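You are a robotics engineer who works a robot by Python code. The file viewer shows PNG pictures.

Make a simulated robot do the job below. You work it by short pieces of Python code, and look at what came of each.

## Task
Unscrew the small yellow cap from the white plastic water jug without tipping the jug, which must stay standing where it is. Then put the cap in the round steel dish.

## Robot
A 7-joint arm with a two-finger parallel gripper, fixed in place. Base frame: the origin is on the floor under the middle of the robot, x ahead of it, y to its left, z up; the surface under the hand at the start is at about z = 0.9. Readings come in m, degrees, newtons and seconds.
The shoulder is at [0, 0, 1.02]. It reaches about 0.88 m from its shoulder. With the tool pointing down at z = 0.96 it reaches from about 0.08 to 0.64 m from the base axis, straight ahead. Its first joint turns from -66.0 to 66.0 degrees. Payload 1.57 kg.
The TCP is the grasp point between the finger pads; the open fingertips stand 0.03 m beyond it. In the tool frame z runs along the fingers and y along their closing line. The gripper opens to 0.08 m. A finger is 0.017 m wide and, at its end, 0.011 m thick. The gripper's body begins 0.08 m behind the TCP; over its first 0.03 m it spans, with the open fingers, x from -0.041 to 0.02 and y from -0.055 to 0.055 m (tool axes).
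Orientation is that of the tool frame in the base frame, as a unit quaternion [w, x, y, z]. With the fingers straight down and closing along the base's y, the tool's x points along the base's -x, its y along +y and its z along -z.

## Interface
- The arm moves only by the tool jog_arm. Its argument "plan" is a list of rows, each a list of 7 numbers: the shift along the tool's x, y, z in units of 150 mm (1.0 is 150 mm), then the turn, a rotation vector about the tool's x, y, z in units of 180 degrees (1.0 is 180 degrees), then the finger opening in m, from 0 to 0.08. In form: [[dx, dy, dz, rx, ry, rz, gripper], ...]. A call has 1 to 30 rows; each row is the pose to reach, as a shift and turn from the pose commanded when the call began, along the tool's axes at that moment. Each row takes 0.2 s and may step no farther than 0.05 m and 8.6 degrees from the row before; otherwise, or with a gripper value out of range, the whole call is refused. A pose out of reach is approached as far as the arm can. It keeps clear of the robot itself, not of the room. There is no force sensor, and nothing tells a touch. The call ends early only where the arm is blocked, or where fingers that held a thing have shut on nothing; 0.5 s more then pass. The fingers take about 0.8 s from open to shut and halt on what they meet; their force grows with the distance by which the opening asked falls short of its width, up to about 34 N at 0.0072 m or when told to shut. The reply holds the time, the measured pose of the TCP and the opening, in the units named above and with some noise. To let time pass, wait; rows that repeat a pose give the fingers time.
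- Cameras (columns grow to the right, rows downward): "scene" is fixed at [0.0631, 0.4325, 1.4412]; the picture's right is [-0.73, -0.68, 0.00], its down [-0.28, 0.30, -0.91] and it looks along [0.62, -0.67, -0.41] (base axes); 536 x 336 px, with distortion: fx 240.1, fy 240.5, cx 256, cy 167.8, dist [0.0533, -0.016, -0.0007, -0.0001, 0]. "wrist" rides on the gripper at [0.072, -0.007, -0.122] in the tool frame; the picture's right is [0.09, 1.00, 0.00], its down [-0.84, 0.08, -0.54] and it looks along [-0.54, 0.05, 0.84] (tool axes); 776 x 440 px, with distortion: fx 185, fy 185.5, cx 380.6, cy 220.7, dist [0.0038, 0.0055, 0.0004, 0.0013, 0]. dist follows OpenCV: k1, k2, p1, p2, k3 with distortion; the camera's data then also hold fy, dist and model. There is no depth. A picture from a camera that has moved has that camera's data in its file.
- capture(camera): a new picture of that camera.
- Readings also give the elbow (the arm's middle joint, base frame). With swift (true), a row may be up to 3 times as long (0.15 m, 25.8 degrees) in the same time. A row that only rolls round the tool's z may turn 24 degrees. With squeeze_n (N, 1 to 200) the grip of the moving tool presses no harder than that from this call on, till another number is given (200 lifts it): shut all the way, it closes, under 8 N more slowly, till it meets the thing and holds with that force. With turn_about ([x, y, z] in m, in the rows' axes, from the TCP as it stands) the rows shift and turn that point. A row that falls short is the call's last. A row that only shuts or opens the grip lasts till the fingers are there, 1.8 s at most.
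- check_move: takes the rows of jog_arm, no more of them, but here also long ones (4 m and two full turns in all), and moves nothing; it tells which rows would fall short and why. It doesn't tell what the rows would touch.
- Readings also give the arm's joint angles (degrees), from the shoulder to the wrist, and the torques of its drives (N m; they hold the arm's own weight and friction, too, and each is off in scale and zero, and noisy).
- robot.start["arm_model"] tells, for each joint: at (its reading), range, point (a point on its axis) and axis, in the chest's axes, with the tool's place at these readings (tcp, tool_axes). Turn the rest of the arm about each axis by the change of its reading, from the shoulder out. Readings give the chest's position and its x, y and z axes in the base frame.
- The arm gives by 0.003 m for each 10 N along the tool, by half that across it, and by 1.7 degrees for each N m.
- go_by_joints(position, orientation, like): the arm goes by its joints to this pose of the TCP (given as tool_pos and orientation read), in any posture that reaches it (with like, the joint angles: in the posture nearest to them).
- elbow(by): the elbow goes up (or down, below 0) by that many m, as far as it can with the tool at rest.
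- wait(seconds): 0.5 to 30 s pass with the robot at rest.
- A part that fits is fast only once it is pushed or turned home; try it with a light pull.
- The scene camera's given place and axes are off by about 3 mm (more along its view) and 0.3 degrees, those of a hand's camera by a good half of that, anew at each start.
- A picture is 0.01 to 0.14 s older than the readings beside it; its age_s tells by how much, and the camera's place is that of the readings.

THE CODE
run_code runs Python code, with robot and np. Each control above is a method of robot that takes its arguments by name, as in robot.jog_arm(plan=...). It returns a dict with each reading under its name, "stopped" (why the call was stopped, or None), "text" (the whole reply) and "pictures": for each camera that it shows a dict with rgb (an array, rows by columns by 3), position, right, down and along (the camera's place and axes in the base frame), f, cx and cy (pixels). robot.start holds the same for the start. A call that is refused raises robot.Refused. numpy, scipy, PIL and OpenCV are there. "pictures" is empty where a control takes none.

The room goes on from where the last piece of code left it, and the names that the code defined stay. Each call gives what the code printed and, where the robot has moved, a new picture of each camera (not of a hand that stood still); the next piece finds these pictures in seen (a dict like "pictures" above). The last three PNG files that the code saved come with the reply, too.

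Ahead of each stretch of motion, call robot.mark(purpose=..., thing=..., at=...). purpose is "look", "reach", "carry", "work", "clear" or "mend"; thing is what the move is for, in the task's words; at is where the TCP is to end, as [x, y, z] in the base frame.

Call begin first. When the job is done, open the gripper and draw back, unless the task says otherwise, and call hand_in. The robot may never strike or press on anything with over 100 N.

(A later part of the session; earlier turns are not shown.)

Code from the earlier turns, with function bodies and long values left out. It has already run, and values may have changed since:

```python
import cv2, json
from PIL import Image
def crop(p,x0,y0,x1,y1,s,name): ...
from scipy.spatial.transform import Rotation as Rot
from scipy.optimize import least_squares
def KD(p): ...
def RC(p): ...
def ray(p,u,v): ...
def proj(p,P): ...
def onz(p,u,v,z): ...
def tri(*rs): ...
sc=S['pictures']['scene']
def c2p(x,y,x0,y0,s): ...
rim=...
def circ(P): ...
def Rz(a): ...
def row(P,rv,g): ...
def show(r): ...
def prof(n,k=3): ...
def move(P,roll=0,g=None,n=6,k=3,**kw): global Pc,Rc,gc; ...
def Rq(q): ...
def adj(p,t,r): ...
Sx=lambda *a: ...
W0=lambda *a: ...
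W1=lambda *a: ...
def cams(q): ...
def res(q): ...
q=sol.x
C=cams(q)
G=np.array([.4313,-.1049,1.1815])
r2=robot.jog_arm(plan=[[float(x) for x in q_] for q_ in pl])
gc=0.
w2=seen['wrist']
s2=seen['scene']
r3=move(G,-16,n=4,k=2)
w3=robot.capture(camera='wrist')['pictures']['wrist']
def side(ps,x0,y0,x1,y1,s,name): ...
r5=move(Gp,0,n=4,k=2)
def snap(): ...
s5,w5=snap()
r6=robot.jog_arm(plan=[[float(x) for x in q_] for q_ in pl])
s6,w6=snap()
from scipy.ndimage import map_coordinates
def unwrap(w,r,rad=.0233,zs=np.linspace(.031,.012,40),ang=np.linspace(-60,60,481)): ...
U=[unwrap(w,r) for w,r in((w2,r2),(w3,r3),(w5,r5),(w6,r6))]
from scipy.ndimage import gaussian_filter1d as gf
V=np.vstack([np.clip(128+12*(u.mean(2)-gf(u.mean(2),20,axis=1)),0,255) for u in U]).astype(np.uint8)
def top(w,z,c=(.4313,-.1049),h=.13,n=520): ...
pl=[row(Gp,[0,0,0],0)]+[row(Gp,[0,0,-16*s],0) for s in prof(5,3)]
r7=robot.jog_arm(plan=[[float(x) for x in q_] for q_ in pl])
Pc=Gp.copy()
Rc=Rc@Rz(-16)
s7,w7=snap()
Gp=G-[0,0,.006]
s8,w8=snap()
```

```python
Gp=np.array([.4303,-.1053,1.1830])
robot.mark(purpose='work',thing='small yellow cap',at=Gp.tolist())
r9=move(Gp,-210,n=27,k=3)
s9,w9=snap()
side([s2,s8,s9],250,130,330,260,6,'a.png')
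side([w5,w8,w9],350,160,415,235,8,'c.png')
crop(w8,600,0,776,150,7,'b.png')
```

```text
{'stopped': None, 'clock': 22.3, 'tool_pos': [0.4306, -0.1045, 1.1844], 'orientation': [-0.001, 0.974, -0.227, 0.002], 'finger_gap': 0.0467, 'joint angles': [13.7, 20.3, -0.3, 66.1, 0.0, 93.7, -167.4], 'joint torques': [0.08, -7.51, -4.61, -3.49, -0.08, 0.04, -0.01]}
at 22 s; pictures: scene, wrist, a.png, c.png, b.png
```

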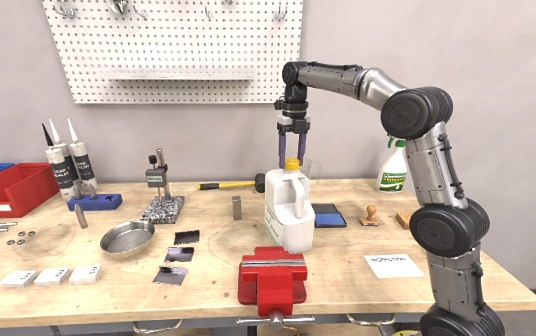

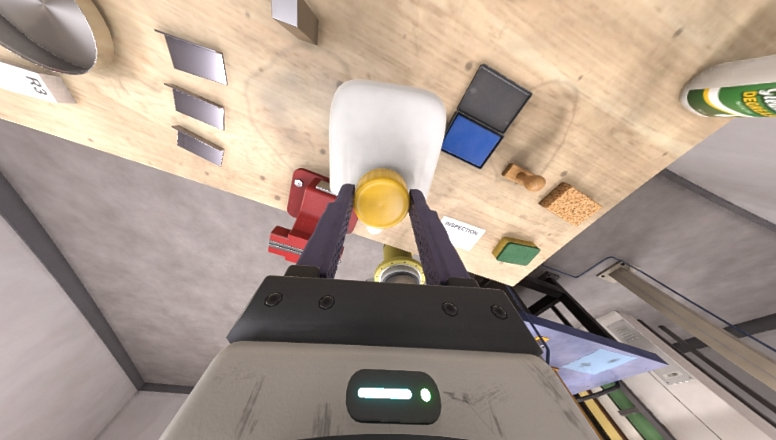

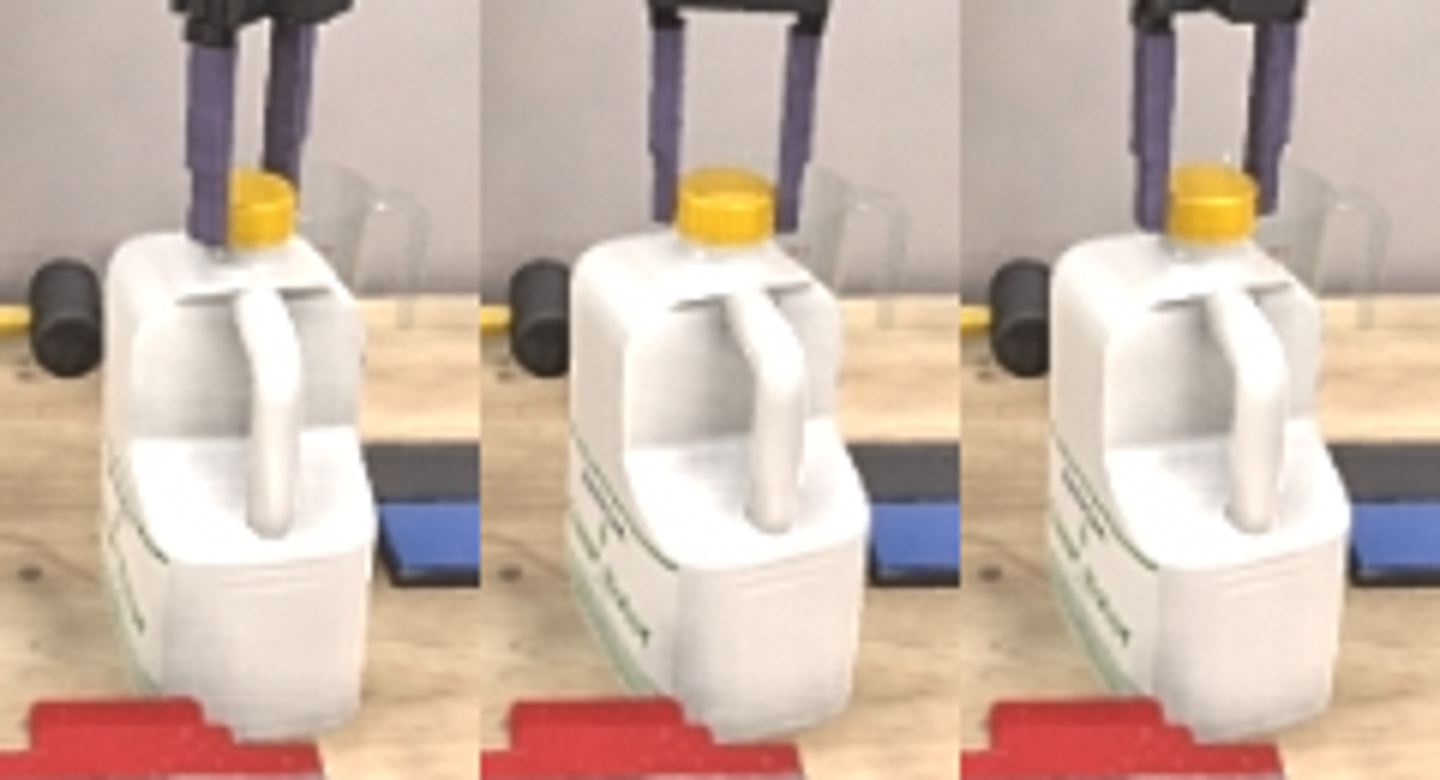

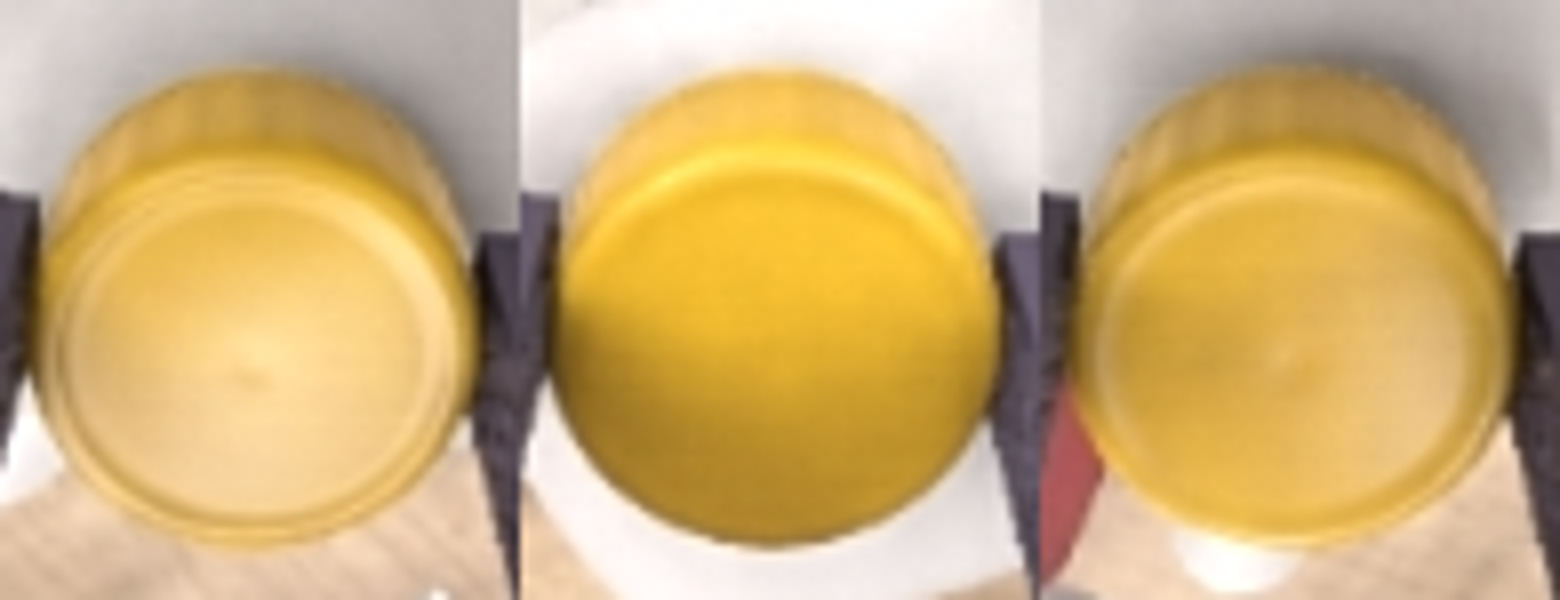

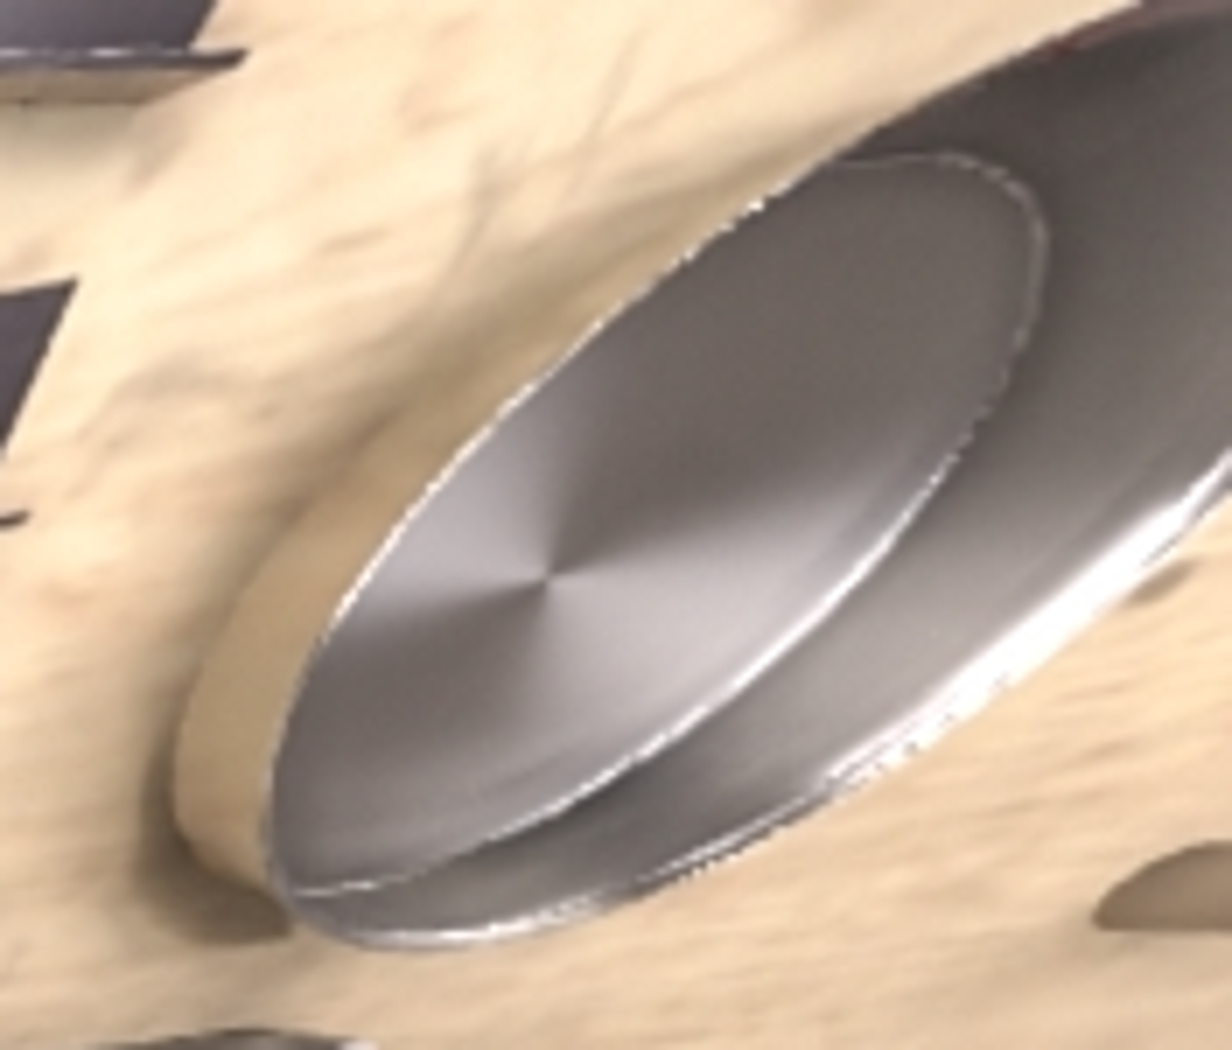

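```python
Gp=np.array([.4304,-.1051,1.1892])
robot.mark(purpose='work',thing='small yellow cap',at=Gp.tolist())
r10=move(Gp,0,n=4,k=2)
s10,w10=snap()
side([s9,s10],250,130,330,260,7,'a.png')
side([w9,w10],315,65,460,245,5,'b.png')
def shift(a,b,x0,y0,x1,y1):
    A=cv2.cvtColor(np.asarray(a['rgb']).astype(np.uint8),cv2.COLOR_RGB2LAB).astype(np.float32);B=cv2.cvtColor(np.asarray(b['rgb']).astype(np.uint8),cv2.COLOR_RGB2LAB).astype(np.float32)
    out=[]
    for c in (0,2):
        W=np.array([[1,0,x0],[0,1,y0]],np.float32)
        try:
            cc,W=cv2.findTransformECC(A[y0:y1,x0:x1,c].copy(),B[...,c].copy(),W,cv2.MOTION_TRANSLATION,(3,100,1e-6),None,3);out.append(np.round(W[:,2]-[x0,y0],2))
        except Exception as e: out.append(None)
    return out
print('wrist jug',shift(w9,w10,325,72,440,115),'wrist cap',shift(w9,w10,355,165,410,230))
print('scene jug',shift(s9,s10,268,178,306,235),'scene cap',shift(s9,s10,278,140,305,168))
```

```text
{'stopped': None, 'clock': 23.2, 'tool_pos': [0.4292, -0.105, 1.1888], 'orientation': [0.0, 0.974, -0.226, 0.002], 'finger_gap': 0.0467, 'joint angles': [13.7, 20.6, -0.7, 65.2, 0.0, 94.6, -167.5], 'joint torques': [-0.03, -8.68, -6.74, -4.59, 0.05, 0.05, 0.0]}
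wrist jug [array([1.26, 0.6 ]), array([0.83, 0.69])] wrist cap [array([-0.15, -0.01]), array([-0.03, -0.07])]
scene jug [array([0.05, 0.01]), array([-0.08, -0.03])] scene cap [array([ 0.14, -1.38]), array([ 0.14, -1.25])]
at 23 s; pictures: scene, wrist, a.png, b.png
```

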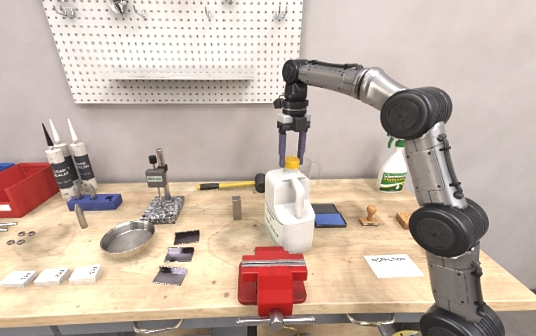

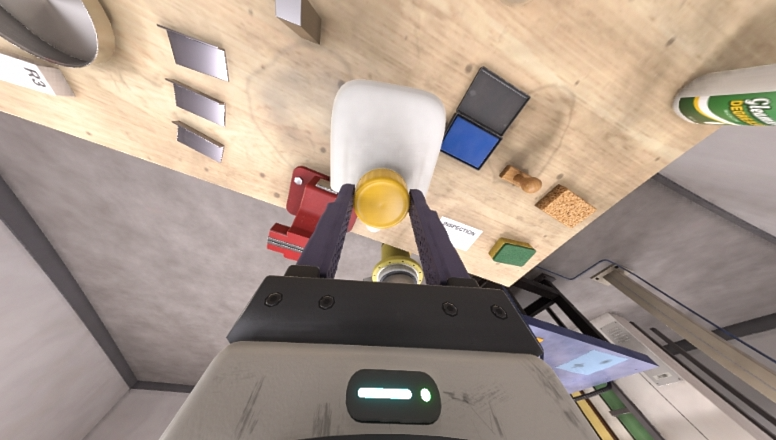

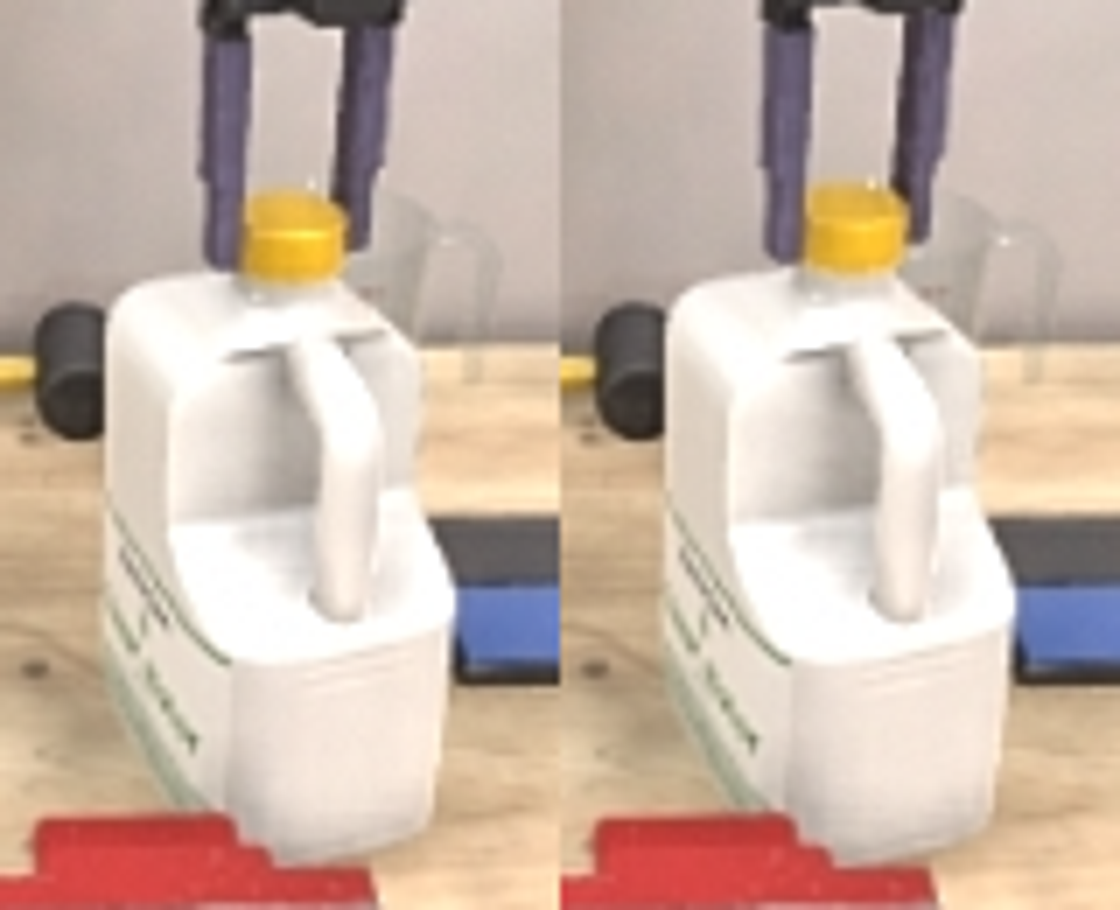

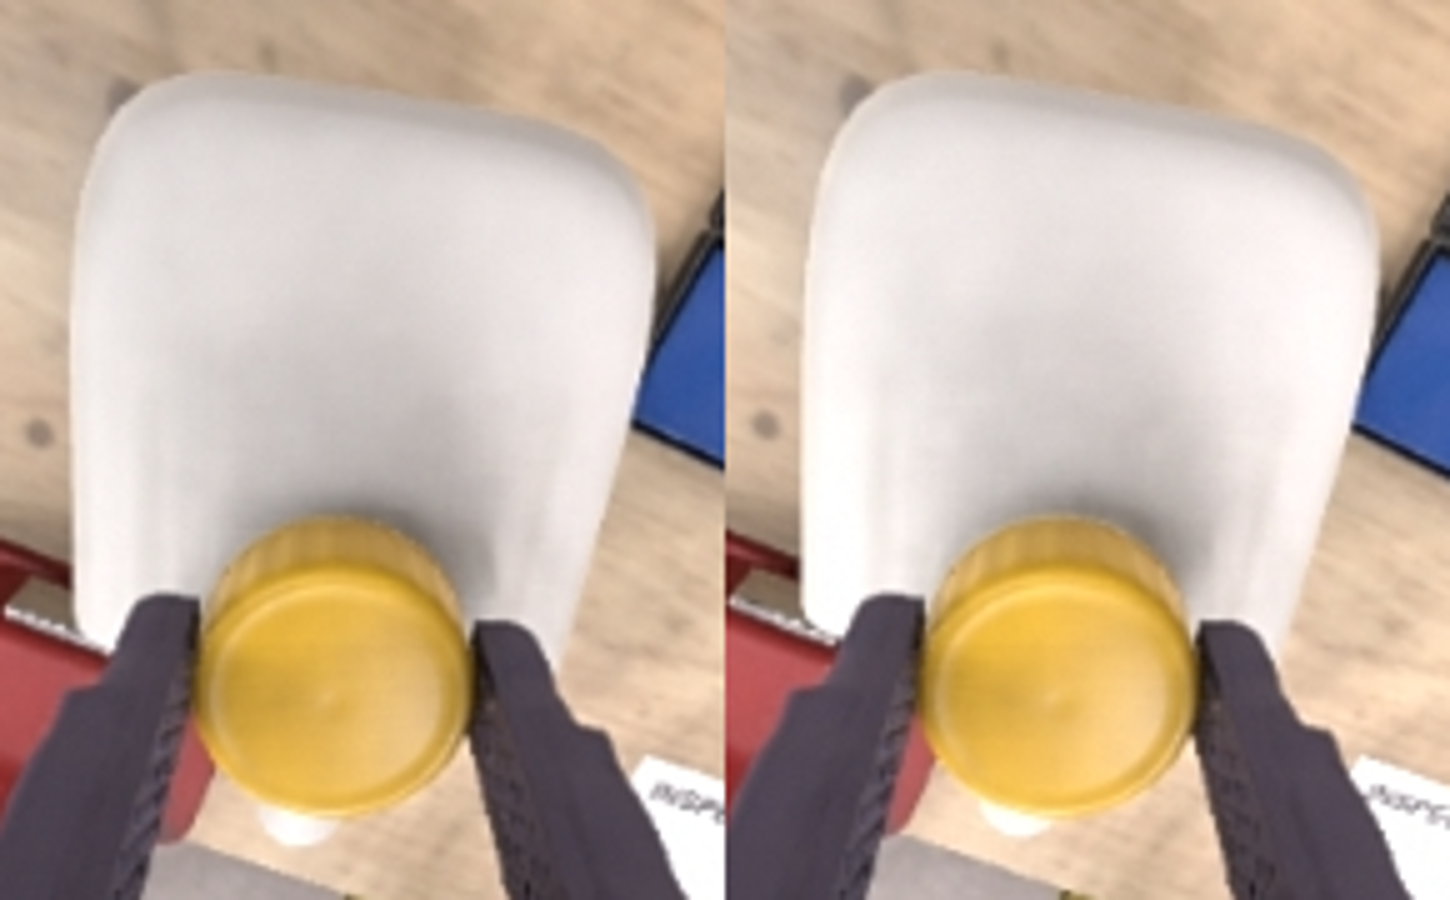

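```python
aw=lambda w:adj(w,q[6:9],q[9:12]);SC=C['s']
print('dish floor centre',tri(ray(SC,*c2p(485,392,90,210,12)),ray(aw(w8),*c2p(549,578,600,0,7))))
print(onz(aw(w8),*c2p(549,578,600,0,7),.903))
rim8=[(1135,3),(920,103),(760,205),(600,322),(430,488),(320,645),(270,800),(300,915),(420,948),(600,912),(830,800),(1050,655),(1225,490)]
fl8=[(840,160),(950,158),(1040,225),(1010,370),(900,525),(750,675),(550,808),(380,885)]
for z in(.925,.93,.935):
    print(z,circ(np.array([onz(aw(w8),*c2p(x,y,600,0,7),z) for x,y in rim8])),circ(np.array([onz(SC,*c2p(x,y,90,210,12),z) for x,y in rim])))
print('floor',circ(np.array([onz(aw(w8),*c2p(x,y,600,0,7),.903) for x,y in fl8])))
# vise jaws
for a,b in [((133,742),(992,485)),((512,737),(862,222)),((110,1088),(1065,340)),((565,1078),(945,68)),((523,788),(895,180)),((135,797),(1047,440))]:
    print('vise',tri(ray(SC,*c2p(*a,220,140,6)),ray(C['w0'],*c2p(*b,300,90,5))))
crop(w8,520,120,776,320,5,'a.png');crop(sc,120,135,210,235,10,'b.png');crop(w9,0,0,150,120,7,'c.png')
```

```text
dish floor centre (array([0.7491, 0.2664, 0.9222]), [np.float64(0.0020718210967529136), np.float64(0.0020718210967527965)])
[0.7644 0.2804 0.903 ]
0.925 (array([0.7727, 0.288 , 0.0778]), np.float64(0.000762594433286489)) (array([0.7881, 0.2572, 0.0768]), np.float64(0.0013108706979625103))
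0.93 (array([0.7677, 0.2835, 0.0768]), np.float64(0.0007525948571986833)) (array([0.781 , 0.2589, 0.076 ]), np.float64(0.0012980889031955363))
0.935 (array([0.7626, 0.2791, 0.0758]), np.float64(0.0007425952811108372)) (array([0.774 , 0.2606, 0.0753]), np.float64(0.0012853071084285154))
floor (array([0.7641, 0.2797, 0.0656]), np.float64(0.0005865565755457547))
vise (array([0.3649, 0.1598, 1.0242]), [np.float64(0.0005940520949635182), np.float64(0.0005940520949636211)])
vise (array([0.263 , 0.0608, 1.0227]), [np.float64(0.000903017619375941), np.float64(0.000903017619376071)])
vise (array([0.3153, 0.2184, 0.9466]), [np.float64(0.0015315279102183087), np.float64(0.0015315279102183518)])
vise (array([0.2061, 0.1094, 0.9464]), [np.float64(0.00036753518992891846), np.float64(0.00036753518992883925)])
vise (array([0.249 , 0.0721, 1.0158]), [np.float64(0.00233219710308674), np.float64(0.002332197103086675)])
vise (array([0.344 , 0.1765, 1.0239]), [np.float64(0.0015460101061264212), np.float64(0.0015460101061263423)])
at 23 s; pictures: a.png, b.png, c.png
```

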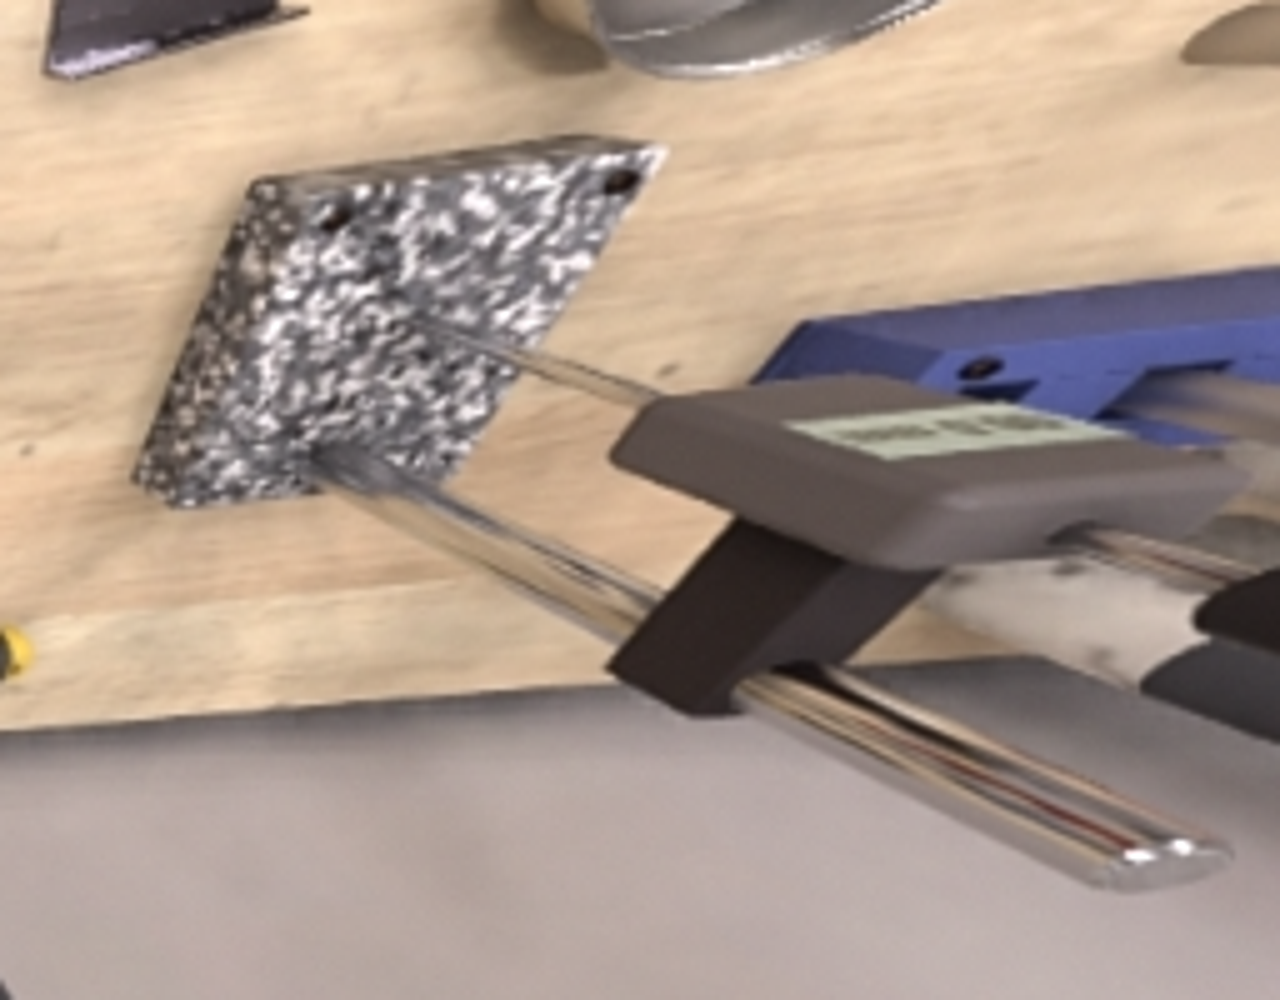

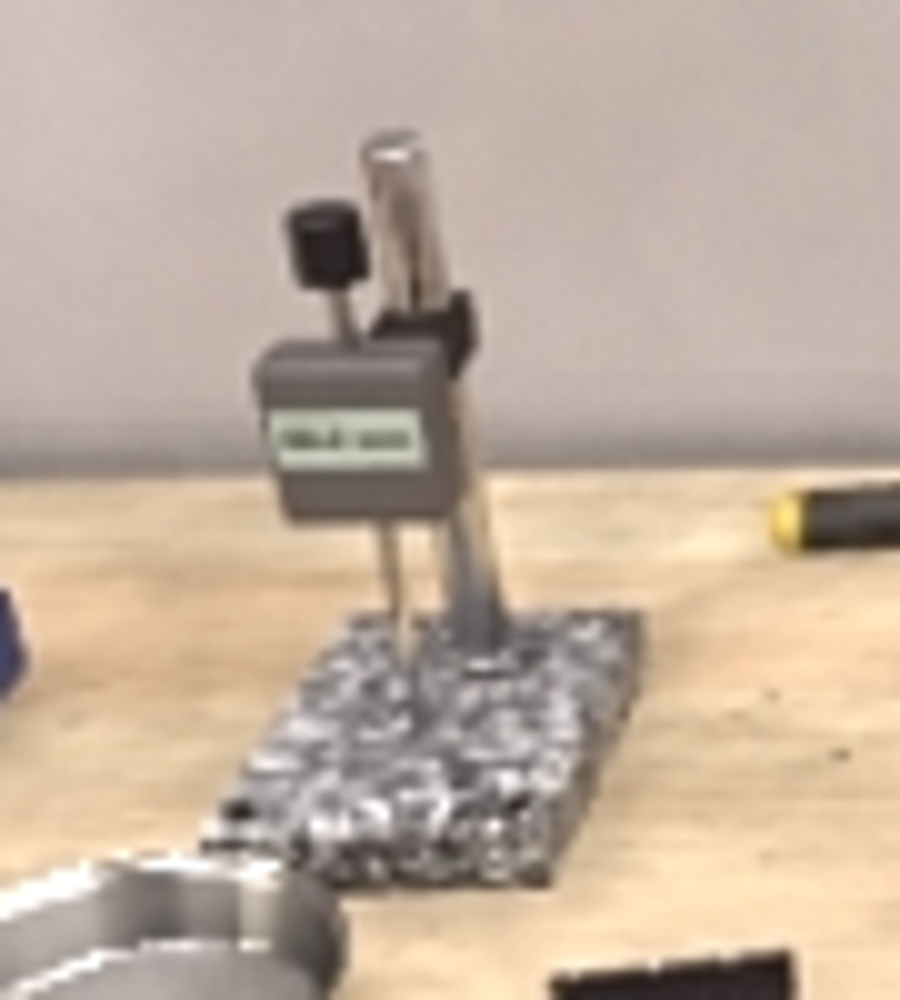

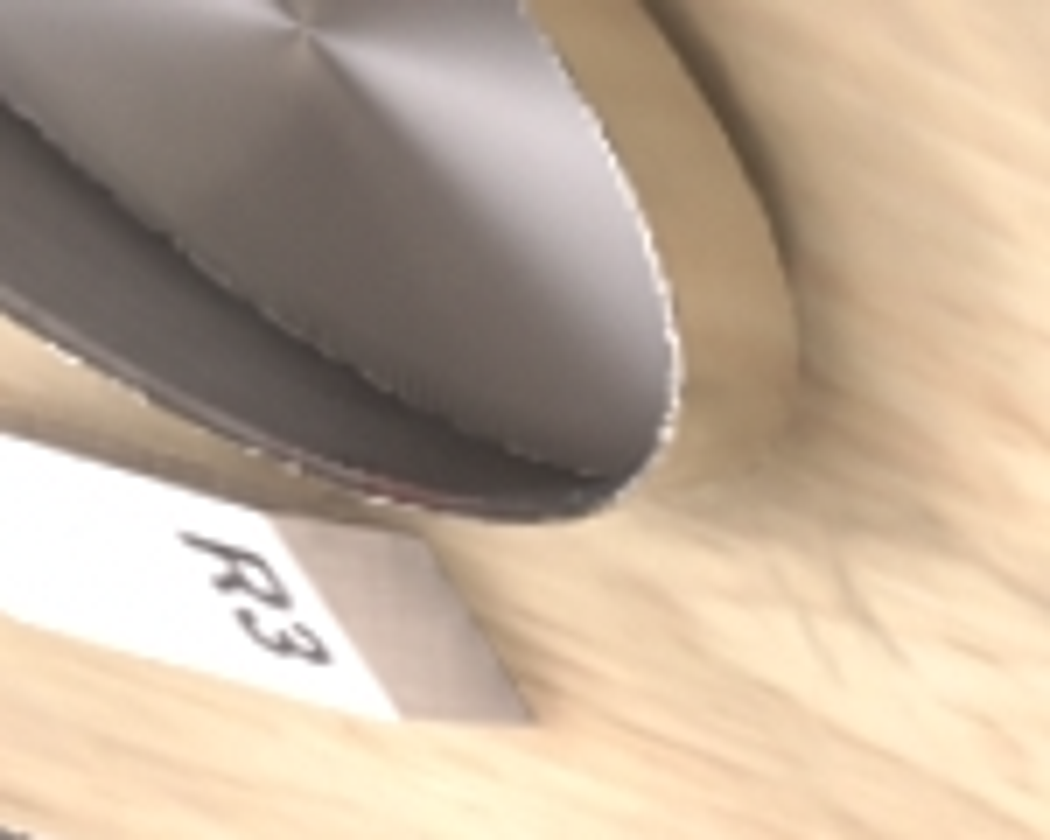

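```python
def ray(p,u,v):
    K,D=KD(p)
    f=lambda x:cv2.projectPoints(np.array([[[x[0],x[1],1.]]]),np.zeros(3),np.zeros(3),K,D)[0].ravel()-[u,v]
    x=least_squares(f,[(u-K[0,2])/K[0,0],(v-K[1,2])/K[1,1]]).x
    d=RC(p)@np.array([x[0],x[1],1]); return np.array(p['position']),d/np.linalg.norm(d)
print({k:v for k,v in w8.items() if k!='rgb'})
a=[(SC,c2p(485,392,90,210,12)),(aw(w8),c2p(549,578,600,0,7)),(aw(w9),c2p(305,30,0,0,7))]
print([onz(p,*u,.903) for p,u in a]);print(tri(*[ray(p,*u) for p,u in a]));print(tri(*[ray(p,*u) for p,u in a[1:]]))
for n_,u,v in [('post',(392,148),(1165,865)),('head',(425,365),(945,500)),('headL',(258,370),(1245,465)),('base',(548,885),(250,180)),('screw',(236,808),(620,183)),('knot',(840,753),(26,450))]:
    print(n_,tri(ray(SC,*c2p(*u,120,135,10)),ray(aw(w8),*c2p(*v,520,120,5))))
```

```text
{'position': array([ 0.3855, -0.0487,  1.3057]), 'right': array([0.7775, 0.6288, 0.0022]), 'down': array([ 0.5279, -0.6545,  0.5412]), 'along': array([ 0.3417, -0.4196, -0.8409]), 'f': 185.0, 'cx': 380.6, 'cy': 220.7, 'fy': 185.5, 'dist': array([0.0038, 0.0055, 0.0004, 0.0013, 0.    ]), 'model': 'radial', 'age_s': 0.119}
[array([0.7781, 0.2602, 0.903 ]), array([0.7644, 0.2804, 0.903 ]), array([0.7658, 0.2796, 0.903 ])]
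(array([0.7538, 0.2662, 0.9187]), [np.float64(0.0020509180282520215), np.float64(0.0040087113339356325), np.float64(0.0027806896452517984)])
(array([0.7689, 0.2844, 0.8982]), [np.float64(1.4049352034291373e-05), np.float64(1.404935203450715e-05)])
post (array([0.8711, 0.0763, 1.146 ]), [np.float64(0.0006578125505854505), np.float64(0.0006578125505851122)])
head (array([0.7976, 0.1107, 1.095 ]), [np.float64(0.0004799788071748516), np.float64(0.00047997880717506755)])
headL (array([0.8317, 0.1507, 1.0955]), [np.float64(0.0011937049062935826), np.float64(0.0011937049062936231)])
base (array([0.7488, 0.1208, 0.912 ]), [np.float64(0.001777756375196876), np.float64(0.0017777563751967755)])
screw (array([0.8267, 0.1889, 0.9428]), [np.float64(0.0019496389339195108), np.float64(0.0019496389339197164)])
knot (array([ 0.7745, -0.0057,  0.9096]), [np.float64(0.017629888947776118), np.float64(0.017629888947776038)])
at 23 s; pictures: none, as the robot has not moved
```

```python
from scipy.interpolate import PchipInterpolator
def Ry(a): return Rot.from_euler('y',a,degrees=True).as_matrix()
az0=np.degrees(np.arctan2(Pc[1],Pc[0]));r0=np.hypot(*Pc[:2]);Rloc=Rz(-az0)@Rc
def cyl(r,az,z,th,rl=0): return np.array([r*np.cos(np.radians(az)),r*np.sin(np.radians(az)),z]),Rz(az)@Ry(-th)@Rloc@Rz(rl)
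def rows(poses,gs): return [[float(x) for x in row(P,np.degrees(Rot.from_matrix(Rc.T@R).as_rotvec()),g)] for (P,R),g in zip(poses,gs)]
K_=[(-1,r0,az0,Pc[2],0),(0,r0,az0,Pc[2],0),(3,r0,az0,1.218,0),(6,.46,-8,1.228,5),(10,.545,8,1.20,18),(14,.65,18,1.125,30),(18,.735,20.1,1.025,37),(21,.757,20.1,.988,38),(22,.757,20.1,.988,38)]
K_=np.array(K_);f=PchipInterpolator(K_[:,0],K_[:,1:])
poses=[cyl(*f(i)) for i in range(1,22)]
prev=Pc
for P,R in poses:
    W=P-.221*R[:,2];print(P,round(np.linalg.norm(P-prev),3),round(np.linalg.norm(W-[0,0,1.019]),3));prev=P
pl=rows(poses,[0]*21)
print(robot.check_move(plan=pl+rows([cyl(.77,20.1,.943,38)],[0]))['text'])
```

```text
[ 0.4304 -0.1051  1.1956] 0.006 0.595
[ 0.4304 -0.1051  1.2083] 0.013 0.604
[ 0.4304 -0.1051  1.218 ] 0.01 0.61
[ 0.4344 -0.0987  1.2228] 0.009 0.613
[ 0.444  -0.0832  1.2265] 0.019 0.615
[ 0.4555 -0.064   1.228 ] 0.022 0.615
[ 0.4722 -0.0384  1.2255] 0.031 0.615
[ 0.4951 -0.0023  1.2191] 0.043 0.616
[0.5187 0.0385 1.2101] 0.048 0.616
[0.5397 0.0758 1.2   ] 0.044 0.617
[0.5595 0.1101 1.1866] 0.042 0.616
[0.5795 0.1456 1.1681] 0.045 0.615
[0.599  0.1777 1.1469] 0.043 0.615
[0.6182 0.2009 1.125 ] 0.037 0.616
[0.6384 0.2175 1.1004] 0.036 0.618
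[0.6589 0.2331 1.0724] 0.038 0.621
[0.677  0.2455 1.0458] 0.035 0.625
[0.6902 0.2526 1.025 ] 0.026 0.629
[0.7    0.2562 1.0082] 0.02 0.633
[0.7078 0.259  0.994 ] 0.016 0.636
[0.7109 0.2602 0.988 ] 0.007 0.637
every row is in reach
at 23 s; pictures: scene, wrist
```

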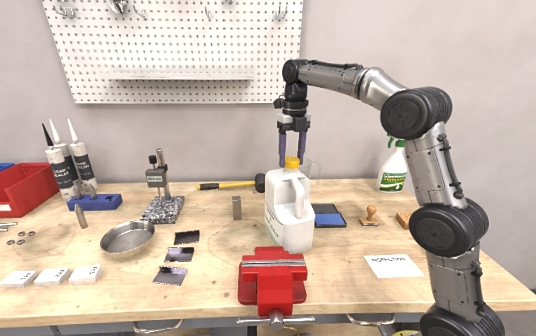

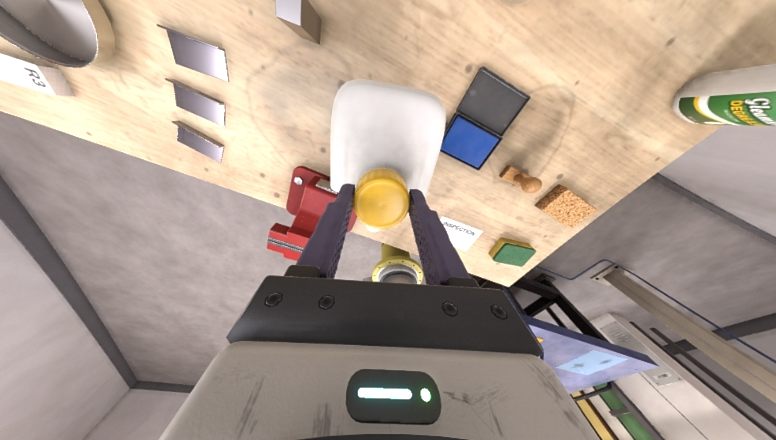

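```python
def go(poses,gs,**kw):
    global Pc,Rc,gc
    r=robot.jog_arm(plan=rows(poses,gs),**kw);Pc,Rc=poses[-1];gc=gs[-1];show(r);print(r['elbow']);return r
robot.mark(purpose='carry',thing='small yellow cap',at=cyl(.77,20.1,.943,38)[0].tolist())
r11=go(poses[:3],[0]*3)
s11=robot.capture(camera='scene')['pictures']['scene']
d=shift(s9,s11,268,178,306,235)[0];print(d)
if d is not None and np.abs(d).max()<.6 and r11['finger_gap']>.04 and not r11['stopped']:
    r12=go(poses[3:],[0]*18)
    s12,w12=snap()
    crop(s12,70,130,440,300,4,'a.png');crop(w12,270,60,500,280,5,'b.png')
```

```text
{'stopped': None, 'clock': 24.2, 'tool_pos': [0.4311, -0.1046, 1.2177], 'orientation': [-0.001, 0.974, -0.226, 0.001], 'finger_gap': 0.0467, 'joint angles': [13.7, 23.2, -3.3, 58.7, 0.0, 101.2, -167.5], 'joint torques': [0.09, -8.97, -6.27, -4.52, 0.03, 0.04, -0.02]}
[0.156, -0.038, 1.3545]
[0.01 0.02]
{'stopped': None, 'clock': 28.2, 'tool_pos': [0.7114, 0.2621, 0.9876], 'orientation': [-0.09, 0.943, 0.065, 0.314], 'finger_gap': 0.0467, 'joint angles': [-20.2, 56.6, 5.0, 38.7, -0.2, 41.6, -167.6], 'joint torques': [0.26, -15.19, -9.91, -5.6, 0.09, -0.5, -0.04]}
[0.3109, 0.1134, 1.1849]
at 28 s; pictures: scene, wrist, a.png, b.png
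```

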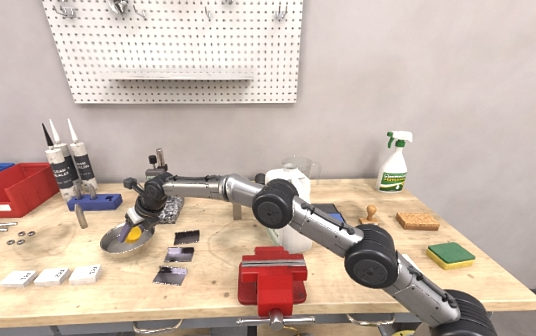

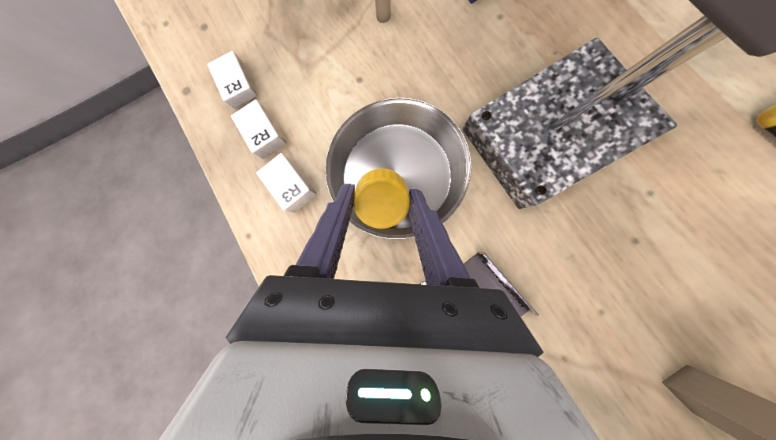

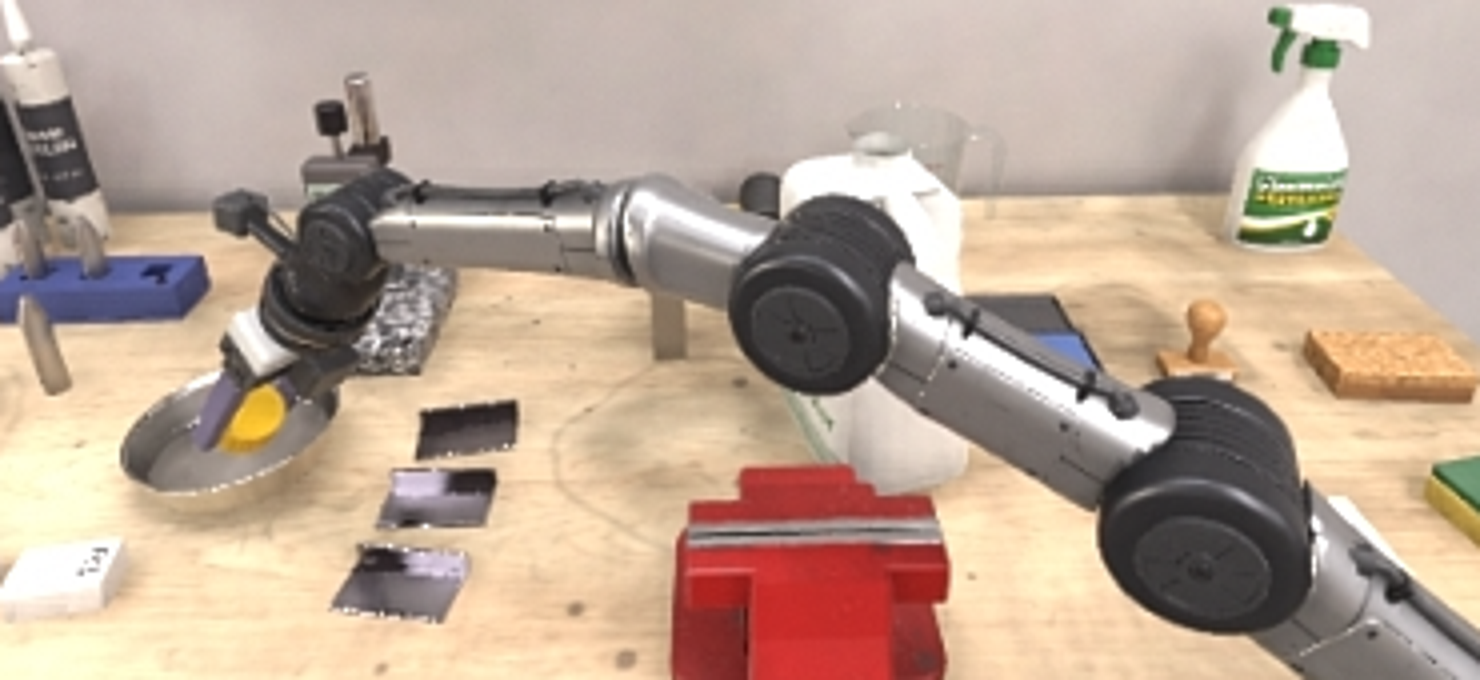

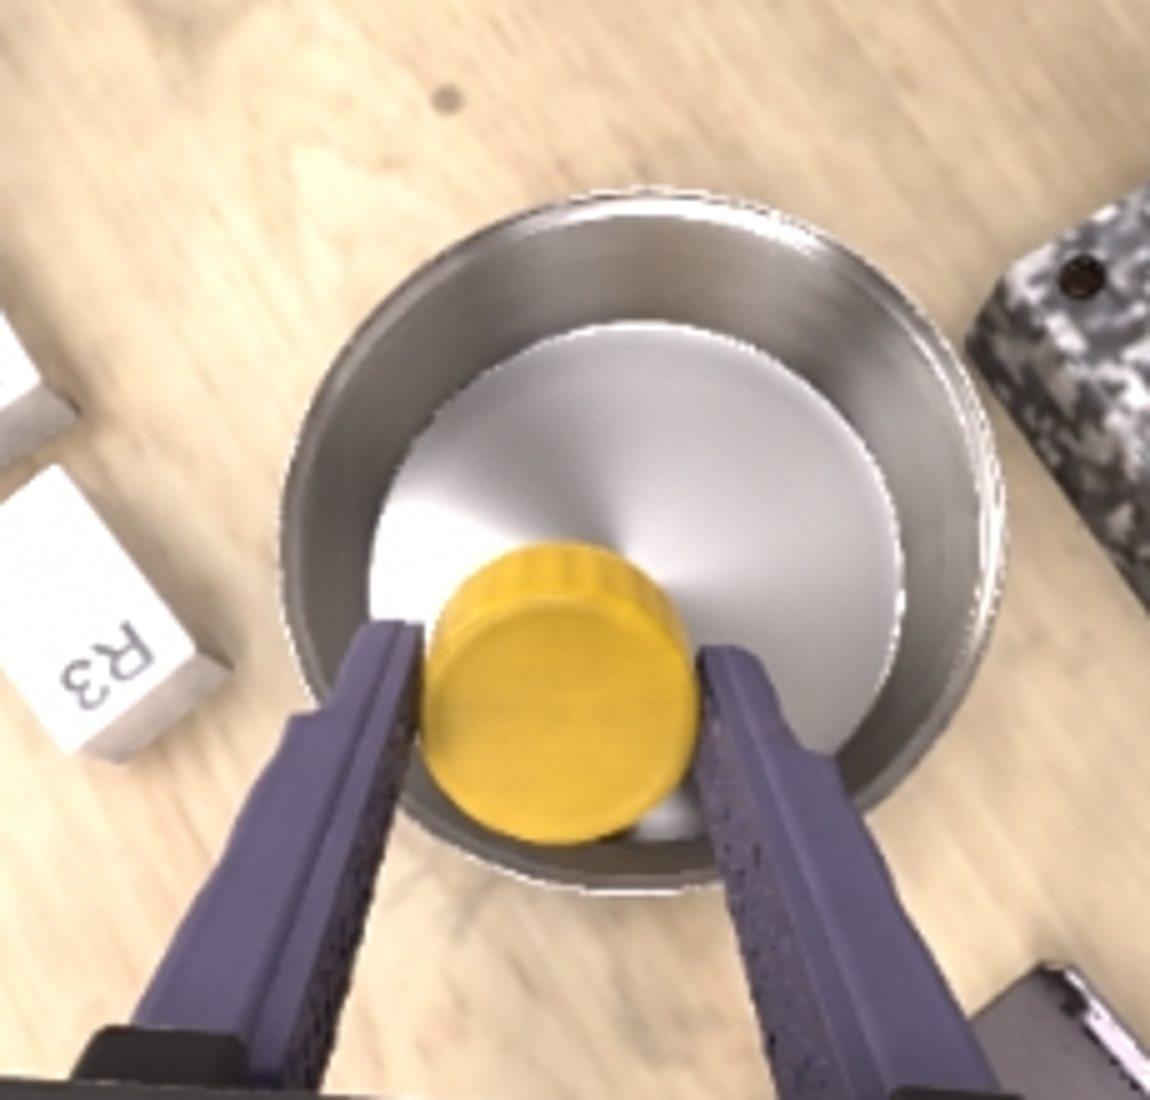

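```python
fl=[(370,580),(400,460),(490,365),(640,321),(780,360),(870,460),(903,590),(880,690),(840,755),(670,840)]
rm=[(280,545),(325,375),(450,245),(645,187),(830,240),(960,370),(1003,530),(965,700),(860,820),(640,893),(430,830)]
for z in(.9,.905,.91,.915):
    print(z,circ(np.array([onz(aw(w12),*c2p(x,y,270,60,5),z) for x,y in fl]))[0],circ(np.array([onz(aw(w8),*c2p(x,y,600,0,7),z) for x,y in fl8]))[0],onz(aw(w9),*c2p(305,30,0,0,7),z),onz(SC,*c2p(485,392,90,210,12),z))
for z in(.93,.935,.94,.945):
    print(z,circ(np.array([onz(aw(w12),*c2p(x,y,270,60,5),z) for x,y in rm]))[0],circ(np.array([onz(aw(w8),*c2p(x,y,600,0,7),z) for x,y in rim8]))[0],circ(np.array([onz(SC,*c2p(x,y,90,210,12),z) for x,y in rim]))[0])
```

```text
0.9 [0.7738 0.2646 0.0676] [0.7669 0.2823 0.0662] [0.7678 0.2826 0.9   ] [0.7821 0.2593 0.9   ]
0.905 [0.7721 0.2642 0.0661] [0.7622 0.2782 0.0653] [0.7644 0.2776 0.905 ] [0.7754 0.2609 0.905 ]
0.91 [0.7704 0.2638 0.0646] [0.7575 0.2741 0.0645] [0.7611 0.2725 0.91  ] [0.7688 0.2625 0.91  ]
0.915 [0.7687 0.2634 0.0632] [0.7528 0.27   0.0637] [0.7578 0.2675 0.915 ] [0.7621 0.2641 0.915 ]
0.93 [0.774  0.2647 0.0797] [0.7677 0.2837 0.0769] [0.781  0.2589 0.076 ]
0.935 [0.772  0.2643 0.0777] [0.7626 0.2793 0.0759] [0.774  0.2606 0.0753]
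0.94 [0.7701 0.2638 0.0757] [0.7575 0.2748 0.0749] [0.7669 0.2623 0.0745]
0.945 [0.7681 0.2634 0.0737] [0.7525 0.2704 0.0738] [0.7599 0.264  0.0738]
at 28 s; pictures: none, as the robot has not moved
```

```python
def topv(p,z,c,h,n=700):
    a=np.linspace(h,-h,n);Y,X=np.meshgrid(a,a);P=np.c_[X.ravel()+c[0],Y.ravel()+c[1],np.full(n*n,z)]
    u=proj(p,P).astype(np.float32)
    return cv2.remap(np.asarray(p['rgb']).astype(np.uint8),u[:,0].reshape(n,n),u[:,1].reshape(n,n),cv2.INTER_CUBIC)
V=[topv(p,.905,(.66,.16),.26) for p in (SC,aw(w8),aw(w9),aw(w12))]
Image.fromarray(np.vstack([np.hstack(V[:2]),np.hstack(V[2:])])).save('a.png')
```

```text
at 28 s; pictures: a.png
```

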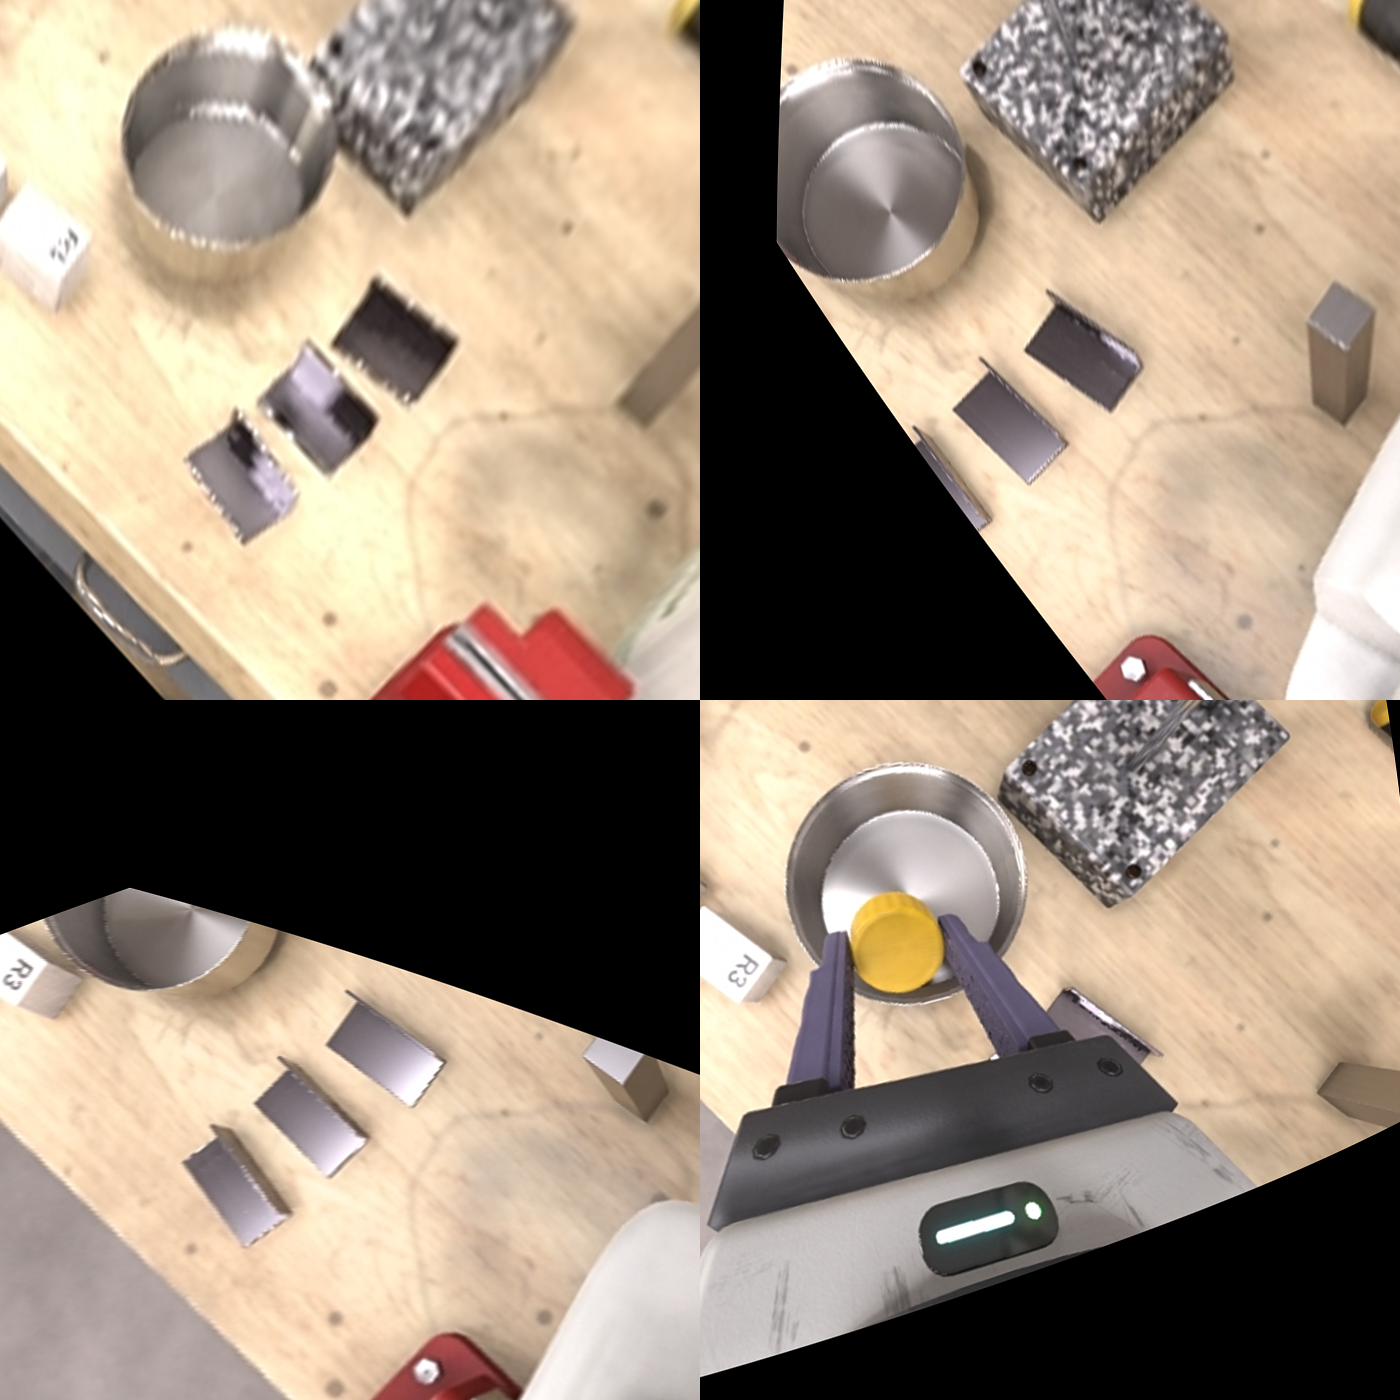

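```python
A_=np.array([.757,20.1,.988,38]);B_=np.array([.779,18.9,.9465,40])
ps=[]
for s in prof(7,3):
    v=A_+(B_-A_)*(1-(1-s)**1.7);v[2]=A_[2]+(B_[2]-A_[2])*s;ps.append(cyl(*v))
t=robot.check_move(plan=rows(ps,[0]*7))['text'];print(t)
if 'every row' in t:
    robot.mark(purpose='carry',thing='small yellow cap',at=ps[-1][0].tolist());print(ps[-1][0])
    r13=go(ps,[0]*7)
    s13,w13=snap()
    crop(s13,85,190,185,275,10,'a.png');crop(w13,270,60,500,280,5,'b.png')
```

```text
every row is in reach
[0.737  0.2523 0.9465]
{'stopped': None, 'clock': 29.7, 'tool_pos': [0.7366, 0.2537, 0.9533], 'orientation': [-0.094, 0.937, 0.058, 0.331], 'finger_gap': 0.0467, 'joint angles': [-18.9, 62.8, 4.3, 33.9, 0.1, 38.7, -168.1], 'joint torques': [1.2, -10.01, -5.94, -3.19, -0.08, -0.42, -0.08]}
[0.3253, 0.1109, 1.1493]
at 30 s; pictures: scene, wrist, a.png, b.png
```

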